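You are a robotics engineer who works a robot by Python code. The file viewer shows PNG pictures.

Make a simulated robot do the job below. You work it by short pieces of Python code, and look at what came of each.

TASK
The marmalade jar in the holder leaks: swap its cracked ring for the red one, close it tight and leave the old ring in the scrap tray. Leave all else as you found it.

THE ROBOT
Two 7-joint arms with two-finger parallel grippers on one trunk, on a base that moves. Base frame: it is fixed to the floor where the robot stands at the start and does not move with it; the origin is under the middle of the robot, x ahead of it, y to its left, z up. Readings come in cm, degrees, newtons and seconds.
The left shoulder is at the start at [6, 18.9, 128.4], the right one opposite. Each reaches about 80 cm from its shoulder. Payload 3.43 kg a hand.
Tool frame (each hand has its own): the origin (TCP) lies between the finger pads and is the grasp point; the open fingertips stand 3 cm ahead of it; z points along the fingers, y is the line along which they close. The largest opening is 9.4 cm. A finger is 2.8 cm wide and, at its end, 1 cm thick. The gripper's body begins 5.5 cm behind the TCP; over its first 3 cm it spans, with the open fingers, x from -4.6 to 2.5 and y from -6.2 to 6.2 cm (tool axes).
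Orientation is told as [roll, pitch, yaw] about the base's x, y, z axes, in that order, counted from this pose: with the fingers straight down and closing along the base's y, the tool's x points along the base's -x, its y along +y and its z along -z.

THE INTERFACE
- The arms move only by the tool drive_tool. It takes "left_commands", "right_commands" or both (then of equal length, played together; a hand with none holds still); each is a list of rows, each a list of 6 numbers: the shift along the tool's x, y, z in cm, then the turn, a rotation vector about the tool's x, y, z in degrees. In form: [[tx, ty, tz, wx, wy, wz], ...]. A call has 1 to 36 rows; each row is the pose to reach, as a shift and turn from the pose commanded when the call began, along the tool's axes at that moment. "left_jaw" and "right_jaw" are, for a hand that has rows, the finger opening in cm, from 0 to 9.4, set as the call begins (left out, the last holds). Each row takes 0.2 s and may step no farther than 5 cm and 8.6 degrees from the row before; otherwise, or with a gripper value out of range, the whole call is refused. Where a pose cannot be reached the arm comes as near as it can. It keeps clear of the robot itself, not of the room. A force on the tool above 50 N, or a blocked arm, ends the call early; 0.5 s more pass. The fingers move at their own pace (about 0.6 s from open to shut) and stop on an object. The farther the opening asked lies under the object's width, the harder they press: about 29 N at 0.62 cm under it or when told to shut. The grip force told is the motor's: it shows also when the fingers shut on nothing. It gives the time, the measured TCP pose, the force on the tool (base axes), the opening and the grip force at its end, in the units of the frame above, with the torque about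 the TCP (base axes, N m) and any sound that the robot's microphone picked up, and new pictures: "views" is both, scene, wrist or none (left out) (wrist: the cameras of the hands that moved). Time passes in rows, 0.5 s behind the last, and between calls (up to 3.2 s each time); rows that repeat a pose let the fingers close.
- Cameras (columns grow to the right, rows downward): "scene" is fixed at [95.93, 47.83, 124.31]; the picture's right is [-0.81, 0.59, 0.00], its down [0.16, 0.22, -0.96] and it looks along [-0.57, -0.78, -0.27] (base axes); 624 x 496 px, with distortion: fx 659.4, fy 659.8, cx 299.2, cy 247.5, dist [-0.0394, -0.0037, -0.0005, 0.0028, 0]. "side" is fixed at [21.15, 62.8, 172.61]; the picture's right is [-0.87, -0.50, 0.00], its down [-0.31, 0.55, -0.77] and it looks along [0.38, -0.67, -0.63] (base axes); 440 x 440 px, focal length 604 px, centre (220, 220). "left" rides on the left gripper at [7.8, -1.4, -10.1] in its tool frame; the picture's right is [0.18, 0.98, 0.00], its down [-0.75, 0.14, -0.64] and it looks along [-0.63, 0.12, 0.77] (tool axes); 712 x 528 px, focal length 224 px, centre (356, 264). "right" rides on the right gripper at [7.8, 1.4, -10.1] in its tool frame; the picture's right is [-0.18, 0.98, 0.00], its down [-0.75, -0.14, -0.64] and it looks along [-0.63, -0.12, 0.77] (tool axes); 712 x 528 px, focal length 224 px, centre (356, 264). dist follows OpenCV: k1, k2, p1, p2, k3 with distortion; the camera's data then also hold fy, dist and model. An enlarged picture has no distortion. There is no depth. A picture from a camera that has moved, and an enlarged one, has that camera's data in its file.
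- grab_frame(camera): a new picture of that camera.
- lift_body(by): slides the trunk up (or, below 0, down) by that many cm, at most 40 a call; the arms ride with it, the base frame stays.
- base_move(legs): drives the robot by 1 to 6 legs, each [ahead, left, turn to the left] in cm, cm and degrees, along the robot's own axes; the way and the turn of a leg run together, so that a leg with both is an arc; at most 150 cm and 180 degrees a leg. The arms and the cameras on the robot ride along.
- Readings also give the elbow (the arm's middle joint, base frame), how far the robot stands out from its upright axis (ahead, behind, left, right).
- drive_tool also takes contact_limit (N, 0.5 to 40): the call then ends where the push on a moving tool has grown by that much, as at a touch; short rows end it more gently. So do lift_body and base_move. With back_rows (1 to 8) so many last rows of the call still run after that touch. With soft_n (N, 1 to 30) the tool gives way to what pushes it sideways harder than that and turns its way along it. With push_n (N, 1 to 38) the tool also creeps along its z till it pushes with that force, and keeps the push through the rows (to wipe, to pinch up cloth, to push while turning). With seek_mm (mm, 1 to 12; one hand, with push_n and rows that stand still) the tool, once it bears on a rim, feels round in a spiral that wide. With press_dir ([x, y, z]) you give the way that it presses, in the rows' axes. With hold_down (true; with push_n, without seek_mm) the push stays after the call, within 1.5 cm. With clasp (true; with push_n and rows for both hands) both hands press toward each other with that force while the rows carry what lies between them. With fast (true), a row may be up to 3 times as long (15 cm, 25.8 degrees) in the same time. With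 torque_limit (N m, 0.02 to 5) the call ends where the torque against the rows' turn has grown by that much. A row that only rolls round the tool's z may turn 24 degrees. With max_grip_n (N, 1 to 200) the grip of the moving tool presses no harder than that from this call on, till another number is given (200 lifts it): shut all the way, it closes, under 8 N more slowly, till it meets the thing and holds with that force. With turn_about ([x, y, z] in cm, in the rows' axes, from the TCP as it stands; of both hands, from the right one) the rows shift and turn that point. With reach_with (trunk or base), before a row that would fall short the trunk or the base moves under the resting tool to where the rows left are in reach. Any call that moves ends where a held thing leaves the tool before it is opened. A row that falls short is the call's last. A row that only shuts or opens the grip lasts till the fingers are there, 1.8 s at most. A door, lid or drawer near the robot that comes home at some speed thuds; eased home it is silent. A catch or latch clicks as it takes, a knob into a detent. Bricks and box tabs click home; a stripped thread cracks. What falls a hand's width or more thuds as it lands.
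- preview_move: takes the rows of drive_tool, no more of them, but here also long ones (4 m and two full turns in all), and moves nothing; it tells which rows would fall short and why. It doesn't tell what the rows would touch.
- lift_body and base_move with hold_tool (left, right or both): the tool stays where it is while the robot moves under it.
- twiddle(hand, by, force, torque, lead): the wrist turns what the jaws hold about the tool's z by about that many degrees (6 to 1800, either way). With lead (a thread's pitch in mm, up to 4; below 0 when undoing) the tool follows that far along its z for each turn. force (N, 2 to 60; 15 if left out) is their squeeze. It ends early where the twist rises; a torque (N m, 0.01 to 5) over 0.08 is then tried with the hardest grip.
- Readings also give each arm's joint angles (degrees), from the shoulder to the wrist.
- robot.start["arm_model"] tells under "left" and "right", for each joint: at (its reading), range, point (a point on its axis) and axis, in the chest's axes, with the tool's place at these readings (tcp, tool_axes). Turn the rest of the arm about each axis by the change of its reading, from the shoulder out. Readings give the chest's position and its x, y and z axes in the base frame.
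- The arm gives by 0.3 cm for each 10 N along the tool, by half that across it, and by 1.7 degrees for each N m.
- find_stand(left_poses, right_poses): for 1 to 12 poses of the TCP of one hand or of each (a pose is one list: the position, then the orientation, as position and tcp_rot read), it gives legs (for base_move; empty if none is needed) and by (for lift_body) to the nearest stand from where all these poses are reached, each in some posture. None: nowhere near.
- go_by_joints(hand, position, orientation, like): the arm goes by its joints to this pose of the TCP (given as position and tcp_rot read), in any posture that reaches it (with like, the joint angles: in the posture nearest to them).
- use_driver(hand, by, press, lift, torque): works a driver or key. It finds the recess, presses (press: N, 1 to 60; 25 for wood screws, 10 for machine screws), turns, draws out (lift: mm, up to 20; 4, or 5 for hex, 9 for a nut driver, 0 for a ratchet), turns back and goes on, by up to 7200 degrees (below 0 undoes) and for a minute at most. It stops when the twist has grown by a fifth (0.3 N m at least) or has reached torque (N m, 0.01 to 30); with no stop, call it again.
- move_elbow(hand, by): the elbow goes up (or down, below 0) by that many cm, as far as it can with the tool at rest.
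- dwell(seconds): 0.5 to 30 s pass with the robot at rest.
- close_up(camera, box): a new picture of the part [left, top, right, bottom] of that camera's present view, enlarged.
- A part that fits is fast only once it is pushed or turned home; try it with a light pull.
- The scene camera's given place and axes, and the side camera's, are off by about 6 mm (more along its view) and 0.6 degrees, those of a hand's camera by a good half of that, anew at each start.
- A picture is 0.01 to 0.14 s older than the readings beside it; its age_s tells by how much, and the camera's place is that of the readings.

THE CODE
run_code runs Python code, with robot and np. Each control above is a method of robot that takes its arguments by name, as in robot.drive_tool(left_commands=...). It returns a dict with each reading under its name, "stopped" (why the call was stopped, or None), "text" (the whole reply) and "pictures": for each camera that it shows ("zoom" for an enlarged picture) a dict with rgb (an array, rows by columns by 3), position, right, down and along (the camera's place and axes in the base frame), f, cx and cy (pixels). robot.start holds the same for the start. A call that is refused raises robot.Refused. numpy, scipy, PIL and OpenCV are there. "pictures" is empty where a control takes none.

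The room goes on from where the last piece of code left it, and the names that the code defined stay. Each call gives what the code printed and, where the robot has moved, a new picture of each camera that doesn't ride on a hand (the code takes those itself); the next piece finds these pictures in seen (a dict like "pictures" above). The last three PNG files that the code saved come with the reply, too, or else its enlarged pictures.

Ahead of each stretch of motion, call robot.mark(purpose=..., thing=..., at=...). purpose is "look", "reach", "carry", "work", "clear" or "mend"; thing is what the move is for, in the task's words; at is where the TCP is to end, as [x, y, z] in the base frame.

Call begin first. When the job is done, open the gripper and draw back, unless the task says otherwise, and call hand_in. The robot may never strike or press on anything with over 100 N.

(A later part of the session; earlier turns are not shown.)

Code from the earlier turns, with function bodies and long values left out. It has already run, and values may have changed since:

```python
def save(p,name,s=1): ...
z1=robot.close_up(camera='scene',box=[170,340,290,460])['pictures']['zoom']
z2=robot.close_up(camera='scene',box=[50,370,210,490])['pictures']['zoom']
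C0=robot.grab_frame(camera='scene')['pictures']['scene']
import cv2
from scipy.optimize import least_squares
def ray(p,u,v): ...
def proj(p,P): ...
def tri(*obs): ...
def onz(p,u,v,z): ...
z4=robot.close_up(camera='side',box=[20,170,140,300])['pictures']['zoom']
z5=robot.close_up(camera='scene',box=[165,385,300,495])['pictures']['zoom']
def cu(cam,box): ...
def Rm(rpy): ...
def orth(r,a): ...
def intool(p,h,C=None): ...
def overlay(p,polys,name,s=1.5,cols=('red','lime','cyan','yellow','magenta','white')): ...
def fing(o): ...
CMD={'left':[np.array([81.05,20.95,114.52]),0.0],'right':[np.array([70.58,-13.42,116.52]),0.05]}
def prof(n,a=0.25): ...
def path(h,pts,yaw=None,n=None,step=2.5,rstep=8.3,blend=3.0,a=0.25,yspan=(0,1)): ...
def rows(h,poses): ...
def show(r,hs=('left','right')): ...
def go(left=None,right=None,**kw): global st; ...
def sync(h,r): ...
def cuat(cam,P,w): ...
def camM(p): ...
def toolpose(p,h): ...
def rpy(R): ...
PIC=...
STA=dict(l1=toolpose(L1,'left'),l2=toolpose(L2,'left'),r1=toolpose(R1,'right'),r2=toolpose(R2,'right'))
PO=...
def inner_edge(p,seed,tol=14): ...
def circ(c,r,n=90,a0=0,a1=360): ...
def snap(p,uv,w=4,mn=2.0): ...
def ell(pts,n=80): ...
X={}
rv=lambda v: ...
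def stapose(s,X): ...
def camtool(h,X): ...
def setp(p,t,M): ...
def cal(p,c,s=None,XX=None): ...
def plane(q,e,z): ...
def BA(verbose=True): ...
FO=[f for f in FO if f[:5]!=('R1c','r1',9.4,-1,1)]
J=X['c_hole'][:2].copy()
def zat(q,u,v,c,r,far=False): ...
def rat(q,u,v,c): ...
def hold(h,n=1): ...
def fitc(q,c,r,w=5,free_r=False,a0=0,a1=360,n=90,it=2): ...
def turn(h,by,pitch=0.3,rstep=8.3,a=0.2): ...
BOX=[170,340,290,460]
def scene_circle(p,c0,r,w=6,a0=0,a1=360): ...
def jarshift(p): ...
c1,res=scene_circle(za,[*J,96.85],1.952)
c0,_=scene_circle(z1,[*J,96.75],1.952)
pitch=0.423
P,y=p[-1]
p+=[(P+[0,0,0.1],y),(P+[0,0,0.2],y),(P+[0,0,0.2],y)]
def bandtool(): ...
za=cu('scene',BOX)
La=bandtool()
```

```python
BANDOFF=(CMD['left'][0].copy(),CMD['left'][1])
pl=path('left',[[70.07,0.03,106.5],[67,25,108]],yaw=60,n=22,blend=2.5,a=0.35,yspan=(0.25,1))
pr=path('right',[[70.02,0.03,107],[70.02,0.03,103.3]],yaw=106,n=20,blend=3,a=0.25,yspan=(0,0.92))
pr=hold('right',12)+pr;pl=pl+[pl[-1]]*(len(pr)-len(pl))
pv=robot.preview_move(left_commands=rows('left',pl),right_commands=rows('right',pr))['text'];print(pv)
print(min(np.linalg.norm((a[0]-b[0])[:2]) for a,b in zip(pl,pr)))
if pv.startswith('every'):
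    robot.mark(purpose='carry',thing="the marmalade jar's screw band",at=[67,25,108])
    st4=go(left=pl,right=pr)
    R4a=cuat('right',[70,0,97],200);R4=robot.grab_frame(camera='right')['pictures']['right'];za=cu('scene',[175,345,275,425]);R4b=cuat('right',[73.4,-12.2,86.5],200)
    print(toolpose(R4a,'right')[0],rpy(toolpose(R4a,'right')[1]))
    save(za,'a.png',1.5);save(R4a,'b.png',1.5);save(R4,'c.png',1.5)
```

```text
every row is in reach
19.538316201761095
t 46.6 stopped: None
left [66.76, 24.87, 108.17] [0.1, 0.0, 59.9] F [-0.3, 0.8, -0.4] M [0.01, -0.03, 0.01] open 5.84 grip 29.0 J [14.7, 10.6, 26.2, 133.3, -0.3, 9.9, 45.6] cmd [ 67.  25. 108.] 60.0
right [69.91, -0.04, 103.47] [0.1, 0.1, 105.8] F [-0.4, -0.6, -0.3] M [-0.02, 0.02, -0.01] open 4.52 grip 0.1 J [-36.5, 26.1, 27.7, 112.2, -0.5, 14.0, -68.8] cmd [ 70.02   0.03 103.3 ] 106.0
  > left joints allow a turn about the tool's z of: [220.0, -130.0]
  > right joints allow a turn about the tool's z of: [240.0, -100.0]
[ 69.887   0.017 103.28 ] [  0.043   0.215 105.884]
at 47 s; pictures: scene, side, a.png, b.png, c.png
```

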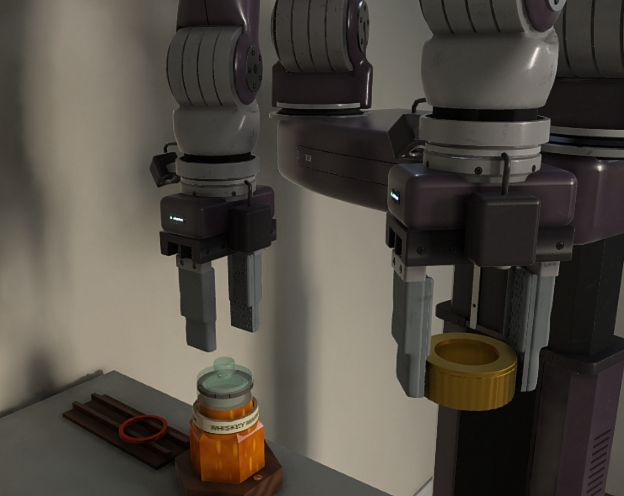

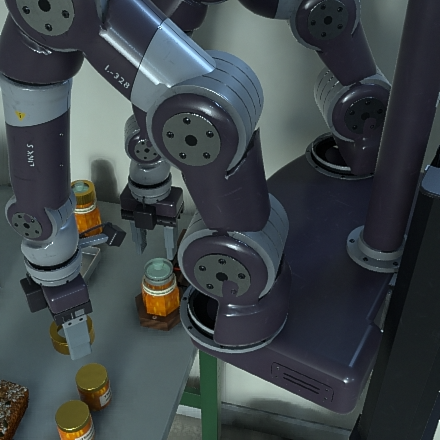

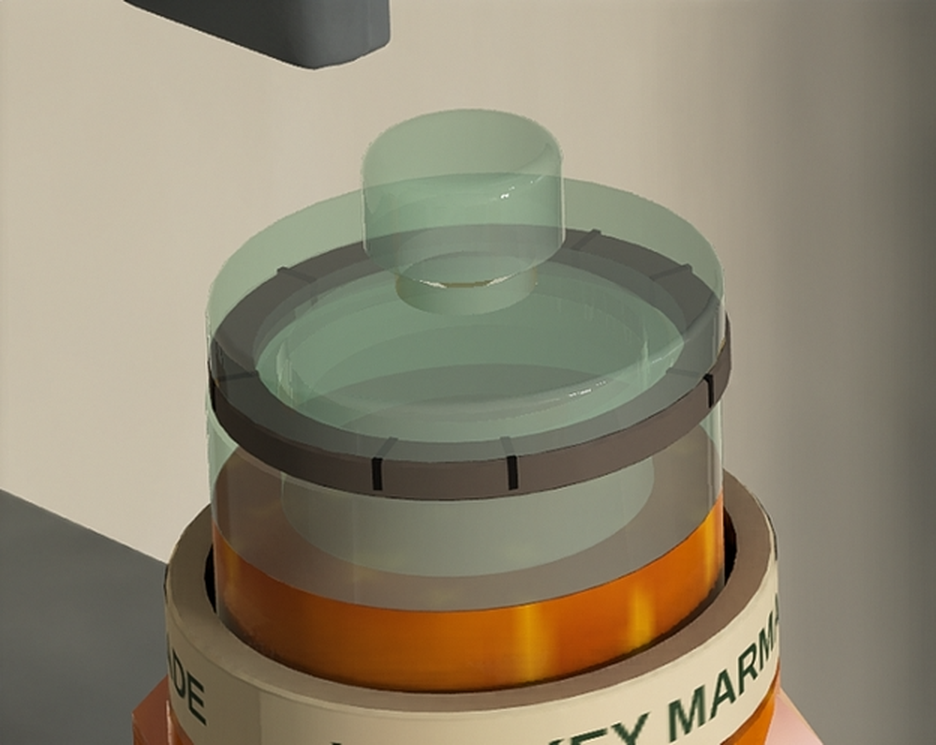

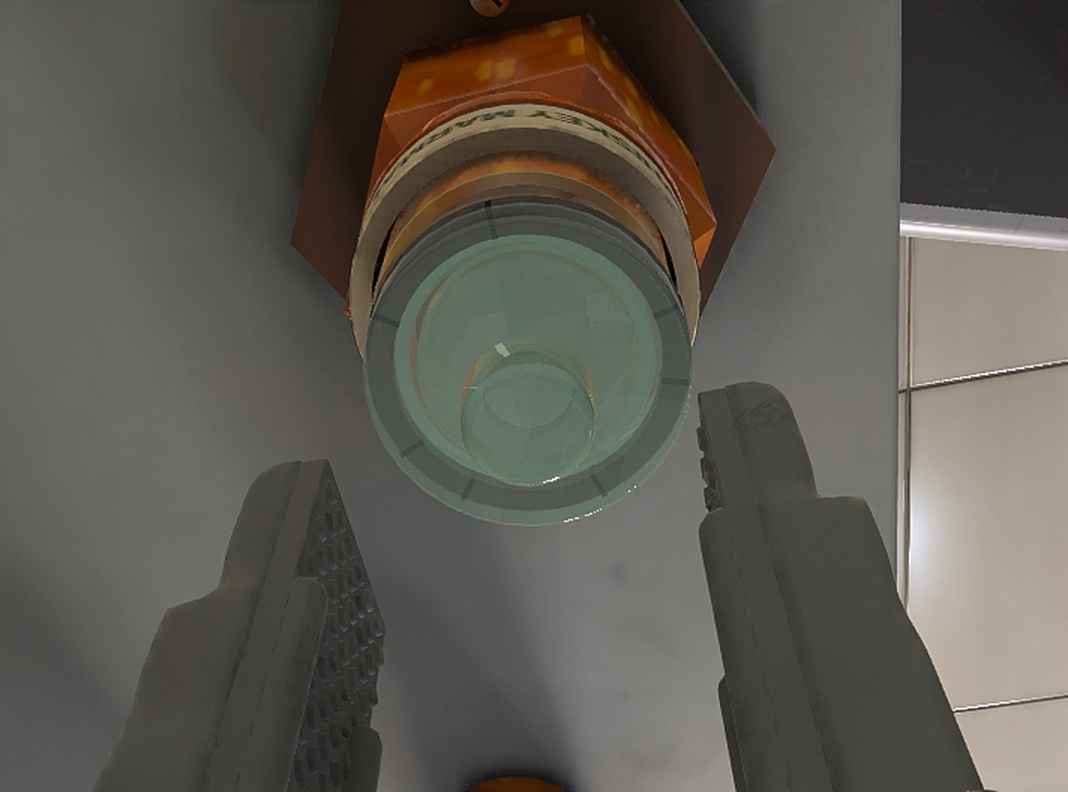

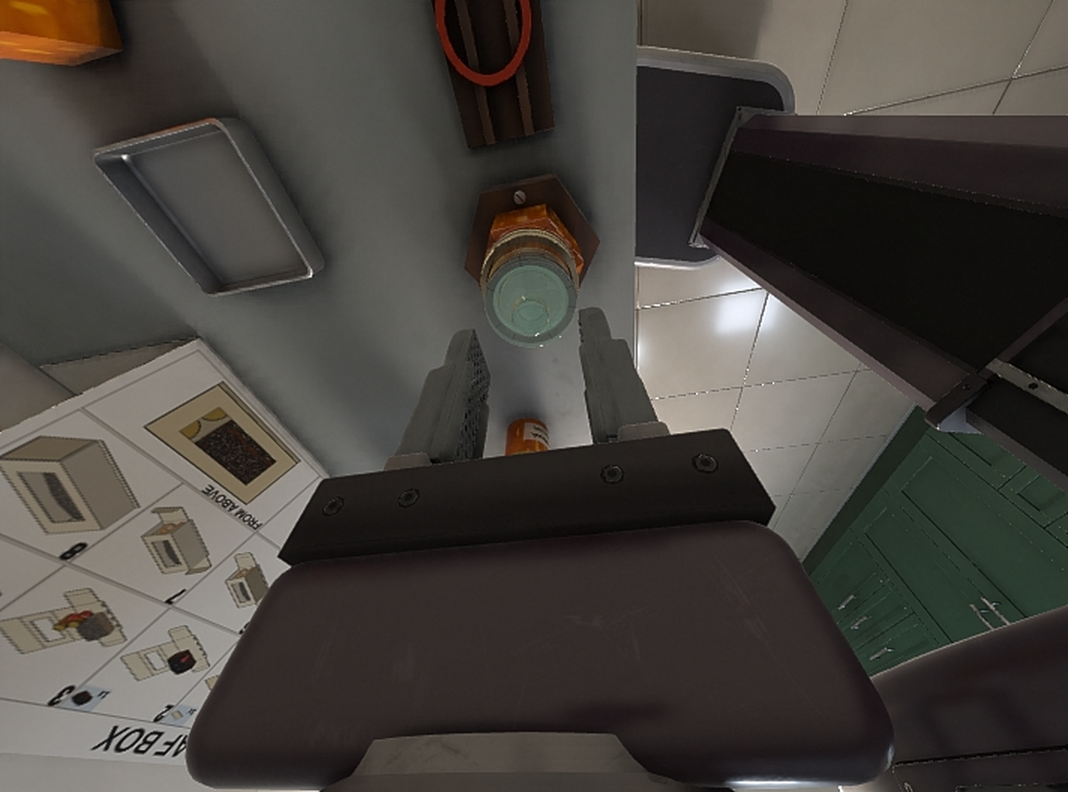

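```python
z10=za
PIC.update(R4a=(R4a,'right','r4',1.5),R4=(R4,'right','r4',1.5),R4b=(R4b,'right','r4',1.5),z10=(z10,'scene',None,1.5))
STA['r4']=toolpose(R4a,'right');X['sta_r4']=np.zeros(6)
PO['A'].append(('R4a',775,150));PO['G']=[('R4a',291,243),('z5',160,703),('z6',154,622)]
PO['k1'].append(('R4',553,128));PO['k2'].append(('R4',469,149));PO['s2'].append(('R4',519,197))
for i,(a,b) in enumerate(zip([(377,459),(512,456),(710,376),(689,265),(598,230),(280,268),(212,379)],[(401,455),(464,500),(603,496),(687,382),(675,308),(489,208),(373,315)])):
    PO['c%d'%i]=[('z10',*a),('R4a',*b)]
FO+=[('R4a','r4',4.5,1,-1,327,459),('R4a','r4',4.5,-1,-1,385,628),('R4a','r4',4.5,1,1,699,393)]
for k,v in PO.items():
    if 'p_'+k not in X: X['p_'+k]=tri(*[(cal(*PIC[n][:3]),u/PIC[n][3],w/PIC[n][3]) for n,u,w in v])[0]
BA()
J=X['c_hole'][:2].copy();q=cal(z10,'scene');s=1.5
print('ring r',rat(q,209/s,385/s,J),rat(q,732/s,345/s,J),'neck',rat(q,211/s,510/s,J),rat(q,723/s,490/s,J),'lid',rat(q,205/s,310/s,J),rat(q,725/s,280/s,J),'inner',rat(q,281/s,490/s,J),rat(q,654/s,470/s,J),'plug',rat(q,278/s,370/s,J),rat(q,647/s,350/s,J),'knob',rat(q,361/s,170/s,J),rat(q,564/s,170/s,J))
print('ring top/bottom',zat(q,470/s,460/s,J,2.56),zat(q,470/s,497/s,J,2.56))
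print('tray',[tri((cal(R4,'right','r4'),a/1.5,b/1.5),(cal(z4,'side'),c/2,d/2)) for a,b,c,d in [(93,153,292,480),(216,118,580,525),(314,274,455,748),(208,295,145,692)]])
q2=cal(z2,'scene');print('rack thick',rat(q2,418,401,X['p_k2'][:2]),rat(q2,54,198,X['p_k3'][:2]), 'holder bottom',rat(cal(z5,'scene'),803/1.5,698/1.5,X['p_B'][:2]))
save(R4b,'a.png',1.5)
```

```text
cam_left [-0.213  0.213  0.01   0.041  0.087  0.244] +- [0.04 0.03 0.06 0.1  0.12 0.1 ]
cam_right [ 0.418  0.208 -0.471 -0.113 -0.182  0.027] +- [0.05 0.04 0.06 0.1  0.1  0.1 ]
cam_scene [ 0.849  0.942  0.125 -0.036 -0.147  0.281] +- [0.15 0.2  0.14 0.12 0.12 0.12]
cam_side [ 0.328 -0.208 -0.338  0.136  0.188  0.049] +- [0.31 0.28 0.33 0.15 0.19 0.18]
sta_l1 [ 0.026 -0.016  0.012 -0.002 -0.002  0.001] +- [0.04 0.05 0.05 0.05 0.05 0.05]
sta_l2 [-0.036 -0.04  -0.007 -0.014  0.009  0.008] +- [0.04 0.04 0.04 0.05 0.05 0.05]
sta_r1 [-0.009  0.054 -0.01   0.022  0.009  0.009] +- [0.04 0.04 0.04 0.05 0.05 0.05]
sta_r2 [ 0.014 -0.01  -0.004 -0.003 -0.004 -0.009] +- [0.04 0.04 0.04 0.05 0.05 0.05]
fing [1.382 0.113 3.011] +- [0.01 0.02 0.04]
scr [ 2.439 -6.424  2.175  3.958] +- [0.07 0.07 0.03 0.06]
p_s2 [71.08  -3.748 87.175] +- [0.05 0.05 0.14]
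p_s1 [68.971  3.741 87.255] +- [0.06 0.08 0.11]
p_A [64.866 -1.443 87.05 ] +- [0.04 0.05 0.11]
p_B [66.185  3.754 87.214] +- [0.05 0.06 0.11]
p_C [68.685 -5.175 87.228] +- [0.04 0.05 0.11]
p_D [73.828 -3.708 87.202] +- [0.05 0.05 0.11]
p_k1 [69.075 -7.692 85.239] +- [0.04 0.05 0.12]
p_k2 [74.795 -6.088 85.272] +- [0.05 0.05 0.12]
p_k3 [ 79.372 -22.245  85.185] +- [0.07 0.08 0.13]
p_k4 [ 73.676 -23.886  85.122] +- [0.06 0.08 0.14]
p_tc [ 69.959 -30.754  84.534] +- [0.09 0.19 0.18]
p_F [71.354  5.163 87.233] +- [0.06 0.07 0.12]
c_hole [70.032  0.023 96.74   1.951] +- [0.03 0.04 0.07 0.01]
sta_r4 [-0.005  0.01   0.012  0.002 -0.    -0.   ] +- [0.04 0.04 0.05 0.05 0.05 0.05]
p_G [75.116  1.406 87.172] +- [0.05 0.06 0.1 ]
p_c0 [71.928  1.656 95.842] +- [0.05 0.07 0.08]
p_c1 [70.846  2.407 95.861] +- [0.05 0.07 0.08]
p_c2 [68.45   2.132 95.846] +- [0.05 0.07 0.09]
p_c3 [67.35  -0.058 95.833] +- [0.05 0.06 0.09]
p_c4 [67.734 -1.253 95.859] +- [0.05 0.06 0.09]
p_c5 [70.733 -2.499 95.827] +- [0.05 0.06 0.09]
p_c6 [72.425 -0.736 95.839] +- [0.05 0.06 0.09]
[('cam_right', 1.4), ('cam_scene', 1.1), ('tcR1', 1.1)]
ring r (np.float64(2.536), np.float64(95.58)) (np.float64(2.683), np.float64(95.67)) neck (np.float64(2.578), np.float64(94.2)) (np.float64(2.557), np.float64(94.05)) lid (np.float64(2.538), np.float64(96.41)) (np.float64(2.628), np.float64(96.4)) inner (np.float64(1.875), np.float64(94.34)) (np.float64(1.866), np.float64(94.3)) plug (np.float64(1.85), np.float64(95.67)) (np.float64(1.829), np.float64(95.64)) knob (np.float64(0.946), np.float64(97.78)) (np.float64(1.056), np.float64(97.65))
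ring top/bottom 95.89 95.49
tray [(array([98.9 , -3.79, 86.99]), [0.07, 0.07]), (array([89.61, -6.39, 87.38]), [0.06, 0.06]), (array([86.88,  2.92, 87.19]), [0.09, 0.09]), (array([96.36,  5.59, 87.05]), [0.02, 0.02])]
rack thick (np.float64(0.008), np.float64(84.82)) (np.float64(0.002), np.float64(84.73)) holder bottom (np.float64(0.027), np.float64(84.8))
at 47 s; pictures: a.png
```

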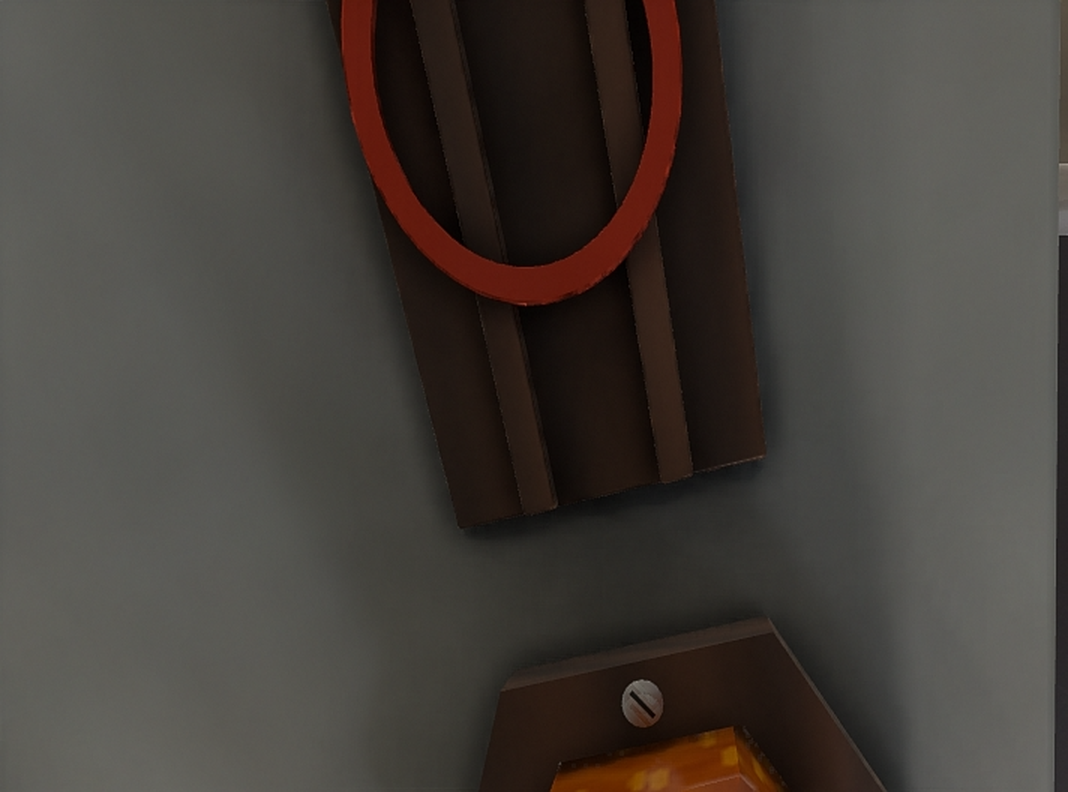

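```python
T=[70.08,0.05,99.65]
robot.mark(purpose='reach',thing="the jar's glass lid",at=T)
go(right=path('right',[T],step=1.4),right_jaw=3.4)
st5=go(right=hold('right',1),right_jaw=0,max_grip_n=15)
RB=[250,165,470,328];SB=[175,345,275,425]
R5a=cu('right',RB);z11=cu('scene',SB);print(toolpose(R5a,'right')[0])
LIDGRIP=CMD['right'][0].copy()
if 1.6<st5['right_opening']<2.2:
    robot.mark(purpose='carry',thing="the jar's glass lid",at=[70.08,0.05,102.5])
    go(right=path('right',[[70.08,0.05,102.5]],step=1.0))
z12=cu('scene',[165,310,285,420]);R6a=cu('right',RB);print(toolpose(R6a,'right')[0])
save(z11,'a.png',1.5);save(z12,'b.png',1.5);save(R6a,'c.png',1.5)
```

```text
t 47.8 stopped: None
right [69.79, -0.0, 99.71] [0.2, 0.1, 105.8] F [-0.8, -0.3, 0.4] M [0.02, 0.01, -0.01] open 3.42 grip 0.1 J [-36.4, 31.9, 30.1, 108.7, -0.7, 9.5, -68.8] cmd [70.08  0.05 99.65] 106.0
  > right joints allow a turn about the tool's z of: [240.0, -100.0]
t 48.7 stopped: None
right [69.78, 0.02, 99.74] [0.1, 0.0, 105.8] F [-0.7, 0.4, 1.9] M [0.02, -0.04, 0.03] open 1.86 grip 9.9 J [-36.4, 31.9, 30.1, 108.8, -0.3, 9.3, -69.3] cmd [70.08  0.05 99.65] 106.0
  > left_mean force: [0.09, -0.12, -0.14]
  > right_mean force: [0.43, -0.39, 0.38]
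  > right joints allow a turn about the tool's z of: [240.0, -100.0]
[70.    -0.065 99.746]
t 49.9 stopped: None
right [69.84, -0.17, 102.68] [0.2, 0.0, 105.8] F [-0.4, 0.0, -1.9] M [0.0, -0.02, 0.04] open 1.88 grip 14.3 J [-36.3, 27.2, 28.4, 111.4, -0.2, 13.0, -69.4] cmd [ 70.08   0.05 102.5 ] 106.0
  > right joints allow a turn about the tool's z of: [240.0, -100.0]
[ 70.     -0.064 102.529]
at 50 s; pictures: scene, side, a.png, b.png, c.png
```

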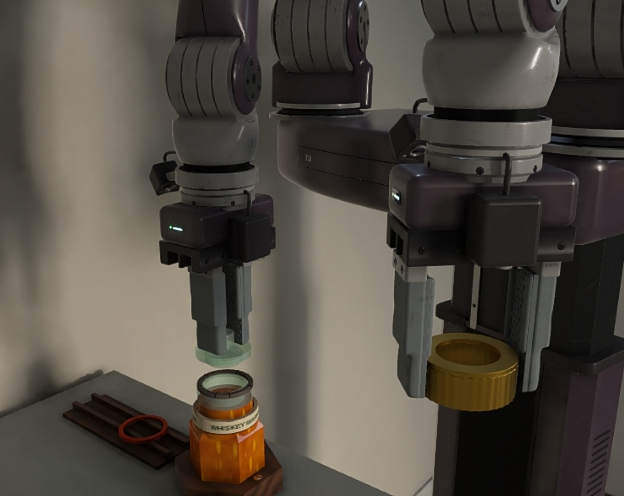

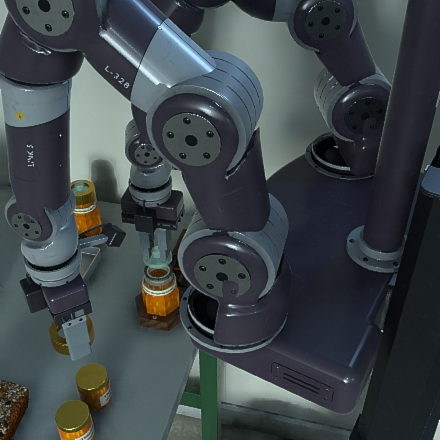

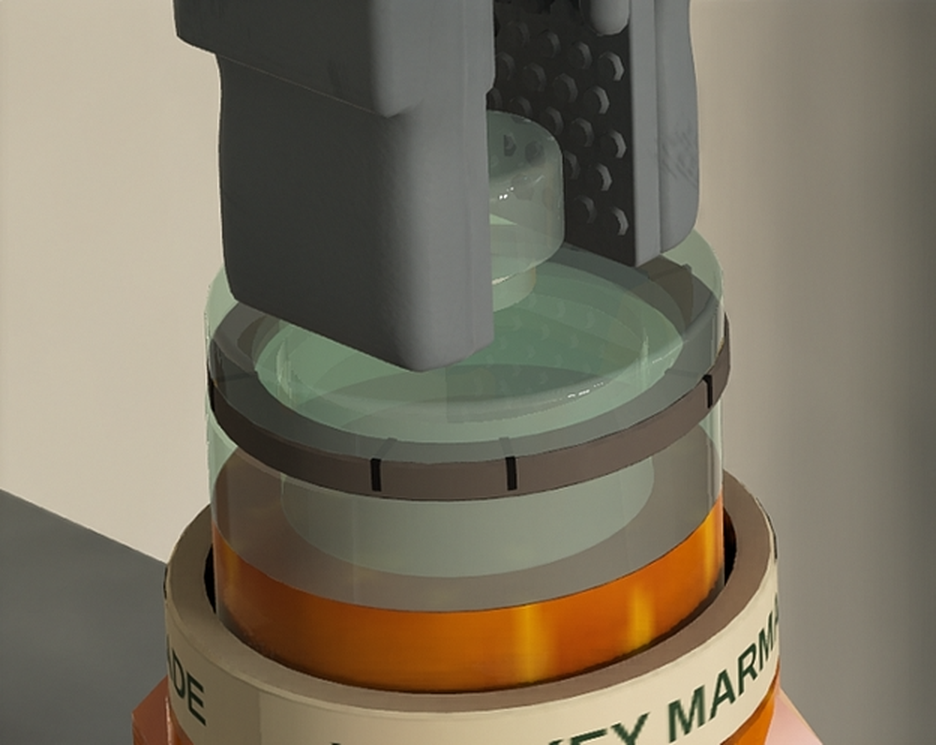

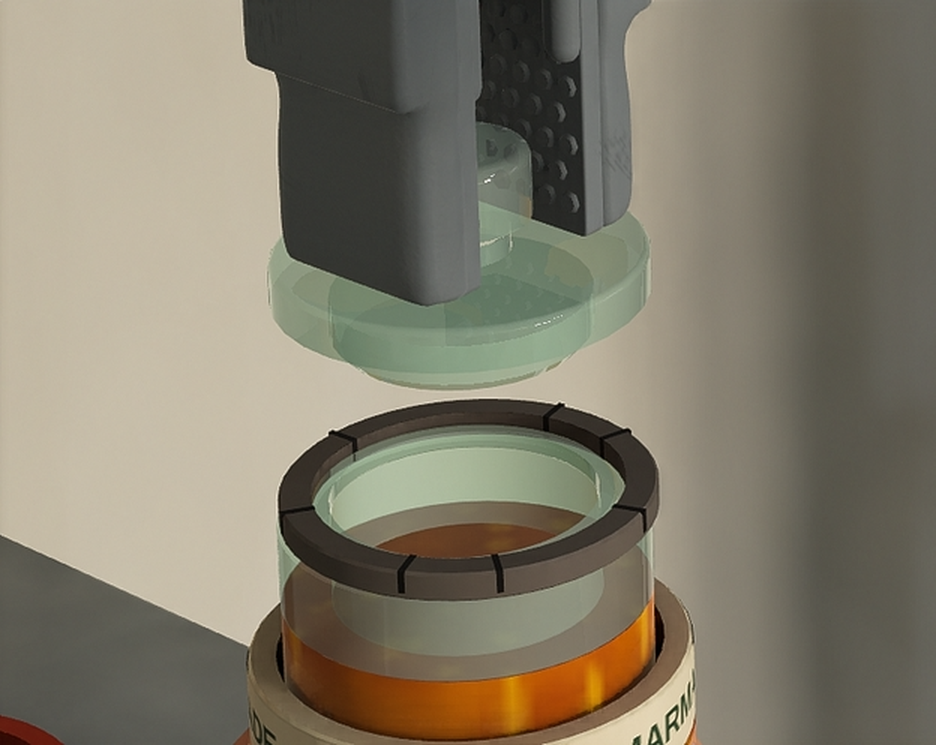

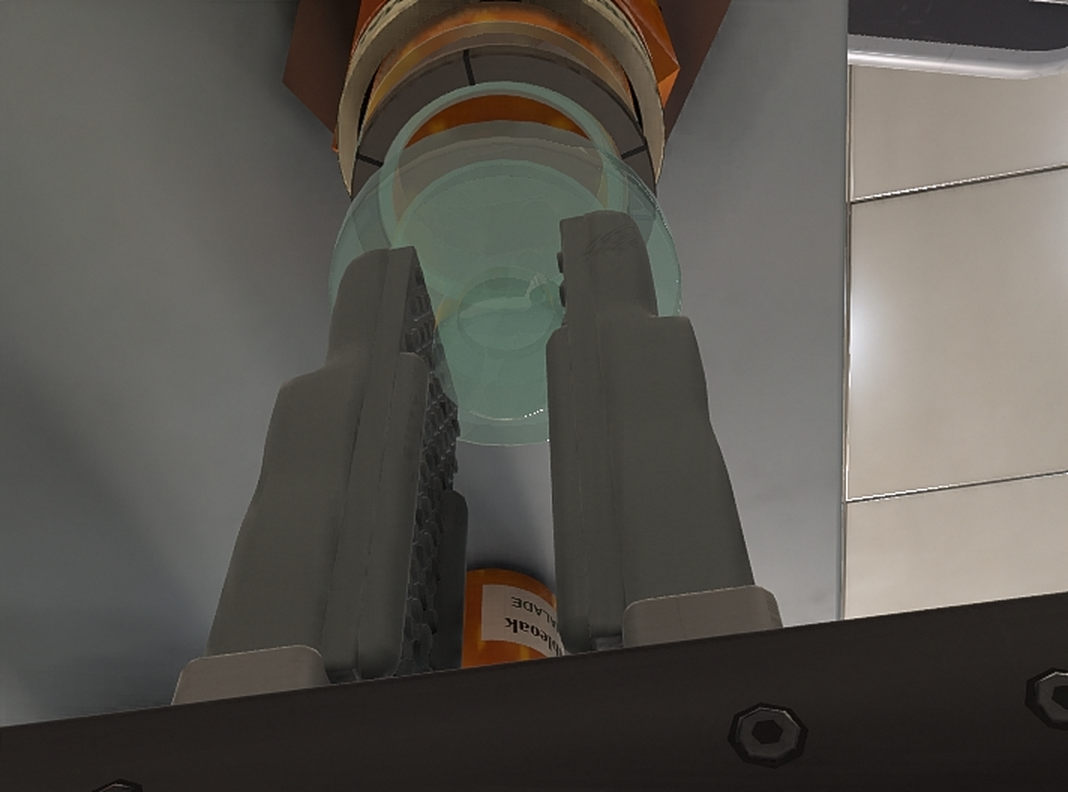

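```python
q=cal(z12,'scene');s=1.5;c=np.array([69.99,0.04])
print('lid bottom',zat(q,465/s,373/s,c,2.58),'plug bottom',[zat(q,465/s,389/s,c,r_) for r_ in (1.4,1.6,1.8)],rat(q,329/s,315/s,c),rat(q,593/s,305/s,c))
e=np.array([(365,373),(390,383),(420,388),(465,389),(500,385),(530,378),(550,369)])/s
for z in (97.7,97.8,97.9,98.0,98.1): print(z,np.linalg.norm(plane(q,e,z)[:,:2]-c,axis=1))
zp=zat(q,465/s,389/s,c,1.55);zd=84.8+102.5-zp;print(zd,proj(cal(C0,'scene'),[82.2,-8.5,85.5]))
PARK=np.array([82.2,-8.5,zd])
robot.mark(purpose='carry',thing="the jar's glass lid",at=PARK.tolist())
go(right=path('right',[[82.2,-8.5,102.5],PARK+[0,0,0.6]],step=2.6,blend=6))
go(right=path('right',[PARK-[0,0,0.25]],n=6,a=0.1),contact_limit=3)
z13=cuat('scene',[81.6,-8.2,87.5],110);R7a=cu('right',RB);print(toolpose(R7a,'right')[0])
save(z13,'a.png',1.5);save(R7a,'b.png',1.5)
```

```text
lid bottom 98.75 plug bottom [np.float64(97.94), np.float64(98.04), np.float64(98.14)] (np.float64(1.781), np.float64(98.5)) (np.float64(1.782), np.float64(98.43))
97.7 [1.349 1.152 0.987 0.899 0.966 1.117 1.244]
97.8 [1.395 1.266 1.156 1.104 1.148 1.25  1.327]
97.9 [1.47  1.402 1.336 1.308 1.336 1.401 1.436]
98.0 [1.569 1.552 1.522 1.513 1.529 1.565 1.564]
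98.1 [1.687 1.715 1.712 1.718 1.725 1.737 1.708]
89.28000000000002 [[ 76.208 478.201]]
t 53.0 stopped: None
right [82.04, -8.5, 89.93] [0.2, 0.0, 105.8] F [-0.5, 0.6, -0.3] M [-0.01, 0.02, -0.02] open 1.88 grip 13.9 J [-15.3, 56.2, 26.4, 84.0, -0.4, 13.5, -90.2] cmd [82.2  -8.5  89.88] 106.0
  > right joints allow a turn about the tool's z of: [260.0, -80.0]
t 54.6 stopped: stopped in row 5 (right hand): the force on the tool changed by as much as was asked; the commanded pose now lies on the row's line, as far along as the tool got
right [82.1, -8.47, 89.43] [0.2, 0.0, 105.8] F [-0.2, 0.9, -0.2] M [-0.01, -0.02, 0.0] open 1.88 grip 13.8 J [-15.3, 57.0, 26.4, 83.3, -0.4, 13.4, -90.2] cmd [82.1  -8.47 89.43] 105.8
  > right joints allow a turn about the tool's z of: [260.0, -80.0]
  > stopped in row 5 (right hand): the force on the tool changed by as much as was asked; the commanded pose now lies on the row's line, as far along as the tool got
[82.057 -8.644 89.499]
at 55 s; pictures: scene, side, a.png, b.png
```

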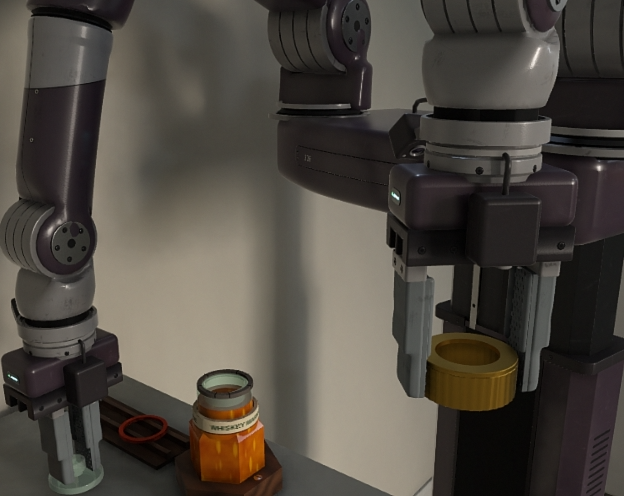

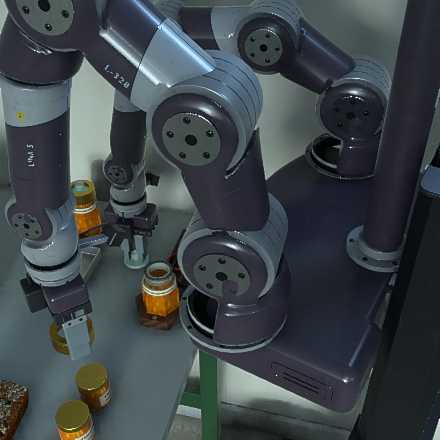

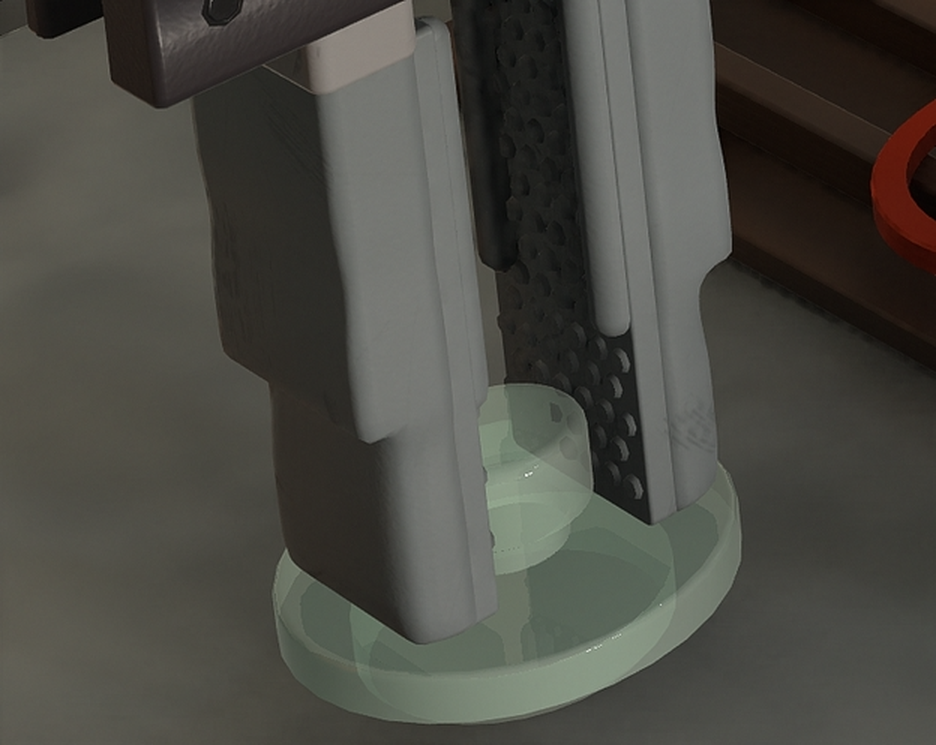

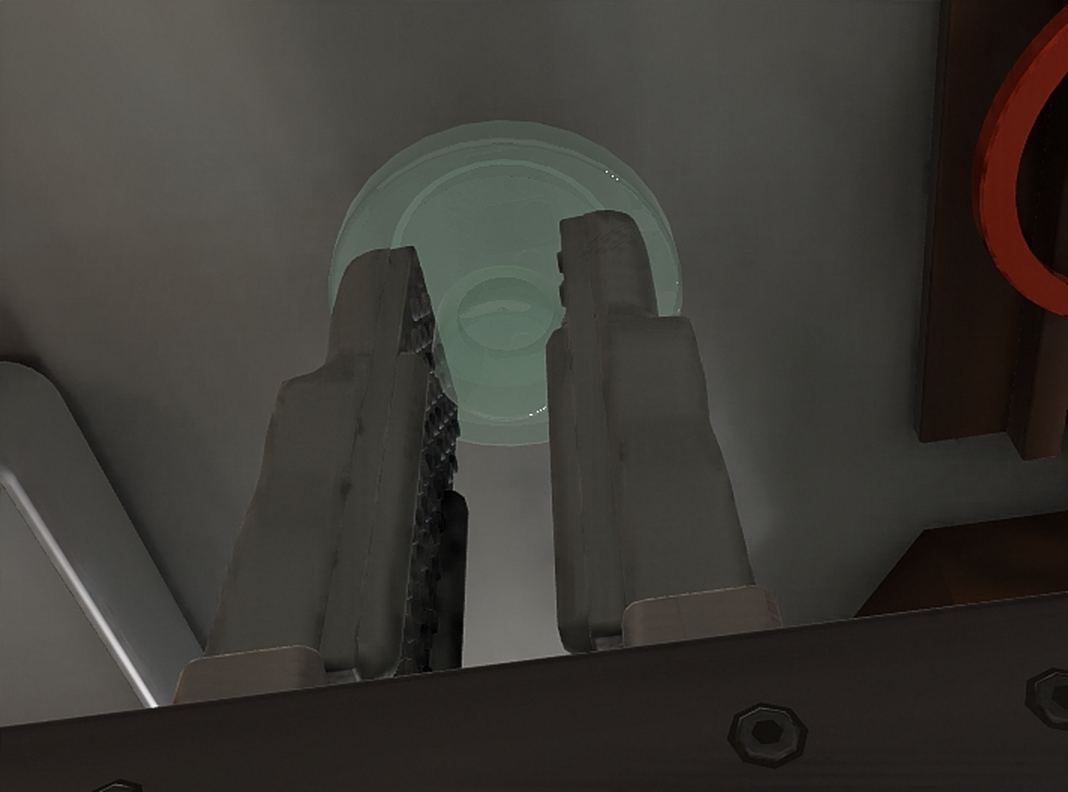

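```python
CMD['right']=[np.array([82.2,-8.5,89.42]),106.0];PARK=CMD['right'][0].copy()
R7b=cuat('right',[73.4,-12,86.3],170)
robot.mark(purpose='clear',thing="the jar's glass lid",at=[82.2,-8.5,92])
p=path('right',[[82.2,-8.5,102.5],[70.08,0.05,102.5],[70.08,0.05,99.8]],step=2.6,blend=5)
robot.mark(purpose='reach',thing="the cracked ring",at=[70.08,0.05,99.8])
st8=go(right=hold('right',2)+p,right_jaw=6.6)
z14=cu('scene',[165,335,285,430]);R8a=cu('right',RB);print(toolpose(R8a,'right')[0],rpy(toolpose(R8a,'right')[1]))
save(z14,'a.png',1.5);save(R8a,'b.png',1.5);save(R7b,'c.png',1.5)
```

```text
t 58.5 stopped: None
right [69.9, -0.09, 99.89] [0.2, 0.2, 105.9] F [0.0, -0.3, -0.3] M [-0.02, -0.01, 0.0] open 6.64 grip 0.0 J [-36.3, 30.6, 31.8, 107.7, -0.3, 10.1, -69.3] cmd [70.08  0.05 99.8 ] 106.0
  > right joints allow a turn about the tool's z of: [240.0, -100.0]
[69.992 -0.246 99.802] [  0.293   0.157 105.963]
at 59 s; pictures: scene, side, a.png, b.png, c.png
```

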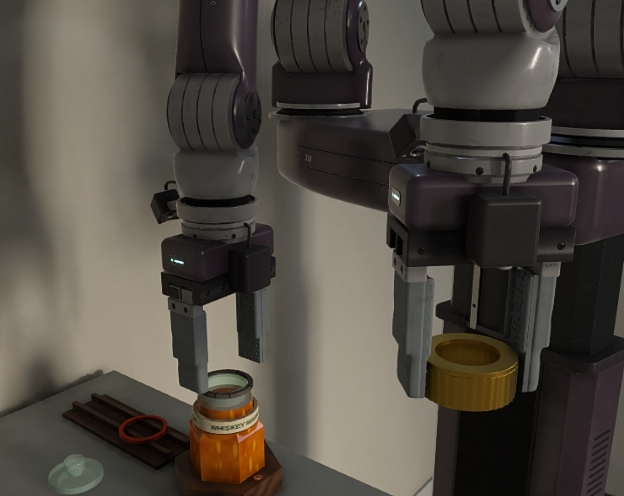

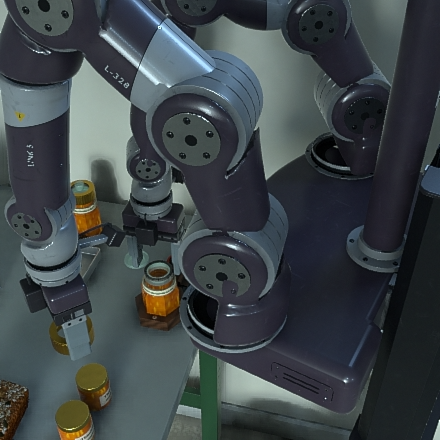

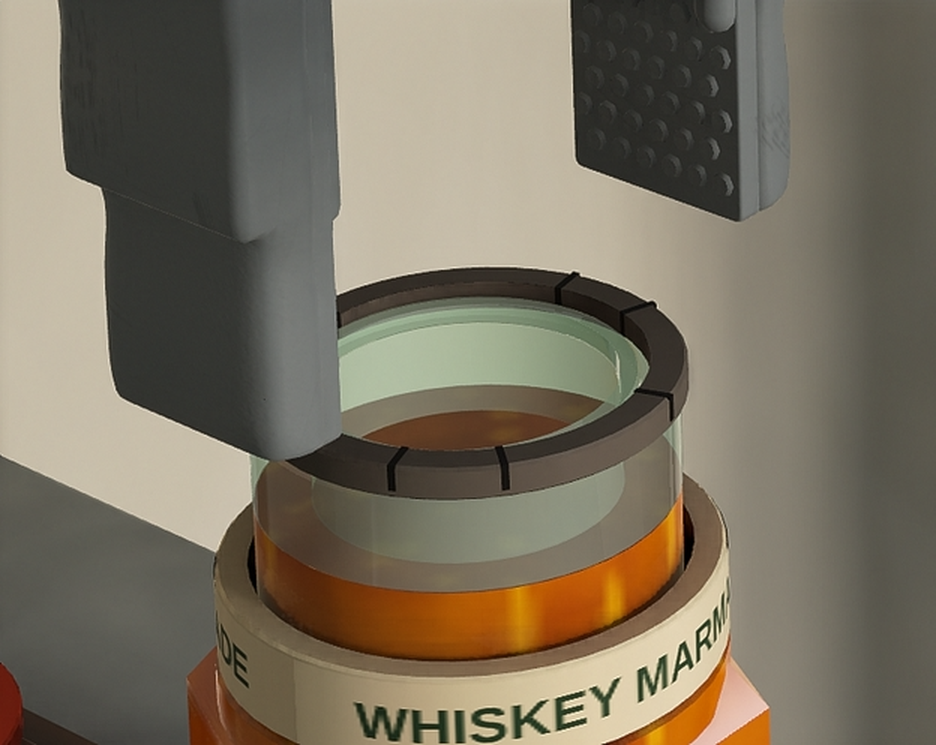

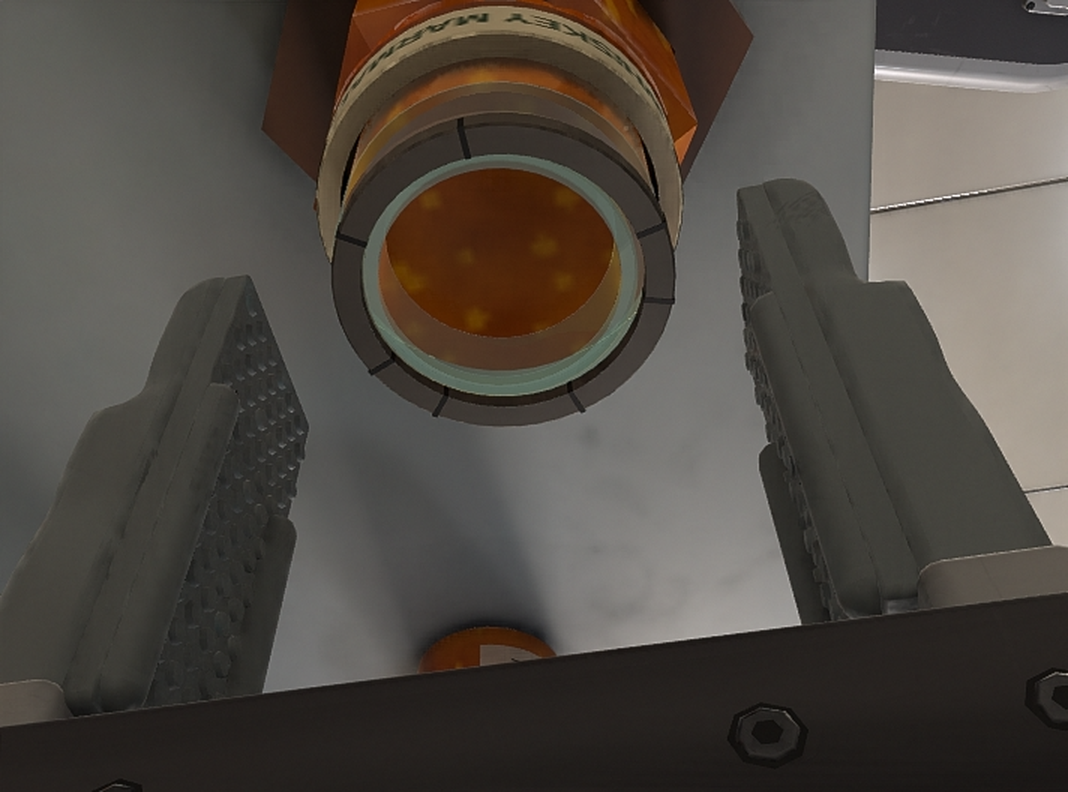

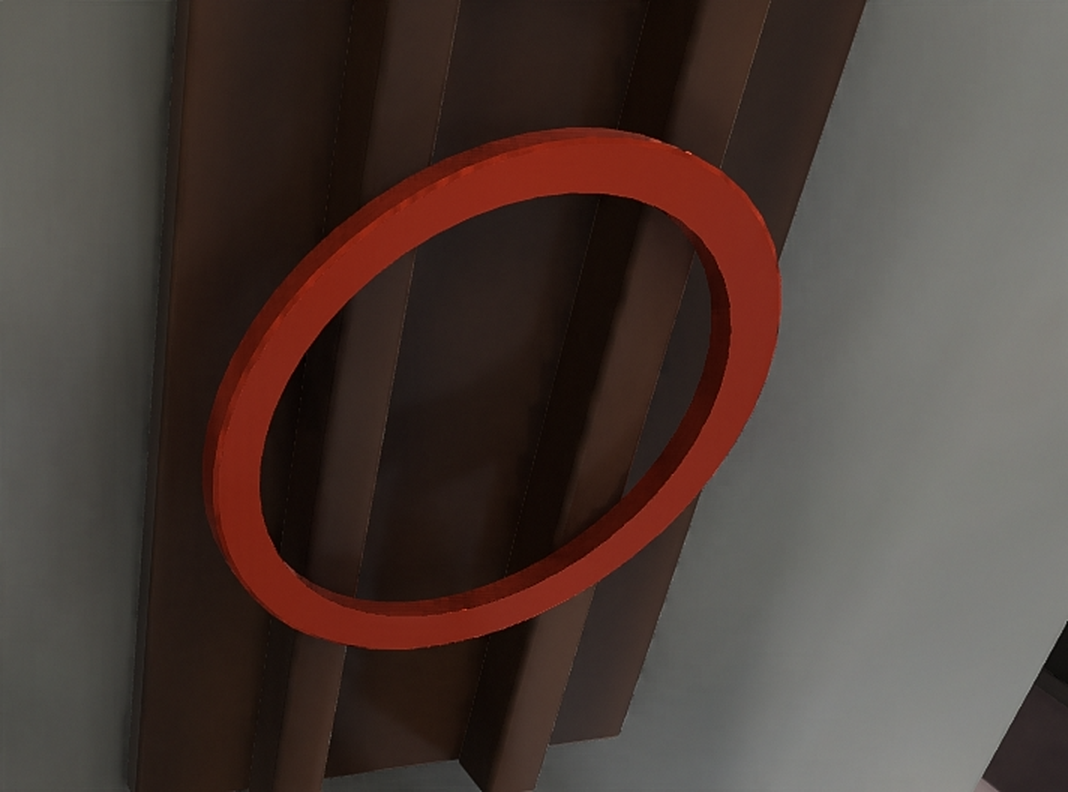

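```python
def addsta(s,p,h='right'): STA[s]=toolpose(p,h);X['sta_'+s]=np.zeros(6)
def initp():
    for k,v in PO.items():
        if 'p_'+k not in X: X['p_'+k]=tri(*[(cal(*PIC[n][:3]),u/PIC[n][3],w/PIC[n][3]) for n,u,w in v])[0]
PIC.update(R8a=(R8a,'right','r8',1.5),z14=(z14,'scene',None,1.5));addsta('r8',R8a)
FO+=[('z14','r8',6.62,1,1,577,165),('z14','r8',6.62,-1,1,740,222),('R8a','r8',6.62,1,-1,248,275),('R8a','r8',6.62,-1,-1,309,428),('R8a','r8',6.62,1,1,737,189)]
for i,(a,b) in enumerate(zip([(391,464),(506,461),(671,392),(654,301),(577,273)],[(371,374),(435,415),(583,411),(675,301),(663,226)])): PO['d%d'%i]=[('z14',*a),('R8a',*b)]
PO['A'].append(('R8a',753,37));PO['G'].append(('R8a',261,128));initp();BA(False)
for k in ['cam_right','cam_scene','sta_r8','c_hole','fing']+['p_d%d'%i for i in range(5)]: print(k,X[k])
J=X['c_hole'][:2].copy()
P8,R8=stapose('r8',X);print('TCP',P8,rpy(R8),'cmd',CMD['right'])
pts=np.array([X['p_d%d'%i] for i in range(5)]);zr=pts[:,2].mean()
q=cal(R8a,'right','r8')
co,ro,res,_=fitc(q,[69.95,0,zr-0.03],2.58,w=3,free_r=True,a0=20,a1=190);print(co,ro,res)
ci,ri,res,_=fitc(q,[69.95,0,zr-0.03],2.08,w=3,free_r=True,a0=210,a1=360);print(ci,ri,res)
overlay(q,[circ(co,ro),circ(ci,ri)],'a.png')
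q=cal(z14,'scene');print('ring top/bottom',zat(q,450/1.5,466/1.5,co[:2],ro),zat(q,450/1.5,498/1.5,co[:2],ro))
save(cu('right',[295,178,414,266]),'b.png',1.5);save(cu('scene',[185,355,289,438]),'c.png',2)
```

```text
cam_right [ 0.415  0.216 -0.452 -0.1   -0.214  0.054]
cam_scene [ 0.786  0.795  0.022 -0.118 -0.133  0.286]
sta_r8 [-0.044  0.099 -0.043  0.014  0.002  0.002]
c_hole [70.046 -0.02  96.797  1.947]
fing [1.378 0.106 3.008]
p_d0 [71.936  1.592 95.892]
p_d1 [70.864  2.323 95.899]
p_d2 [68.45   2.028 95.899]
p_d3 [67.33  -0.142 95.871]
p_d4 [67.719 -1.35  95.871]
TCP [69.947 -0.147 99.759] [  0.29    0.143 105.965] cmd [array([70.08,  0.05, 99.8 ]), np.float64(106.0)]
[69.96  -0.109 95.856] 2.6012746102987245 0.0008450224187792621
[69.899  0.146 95.856] 2.1827682811816516 0.01206694482278392
ring top/bottom 95.9 95.49
at 59 s; pictures: a.png, b.png, c.png
```

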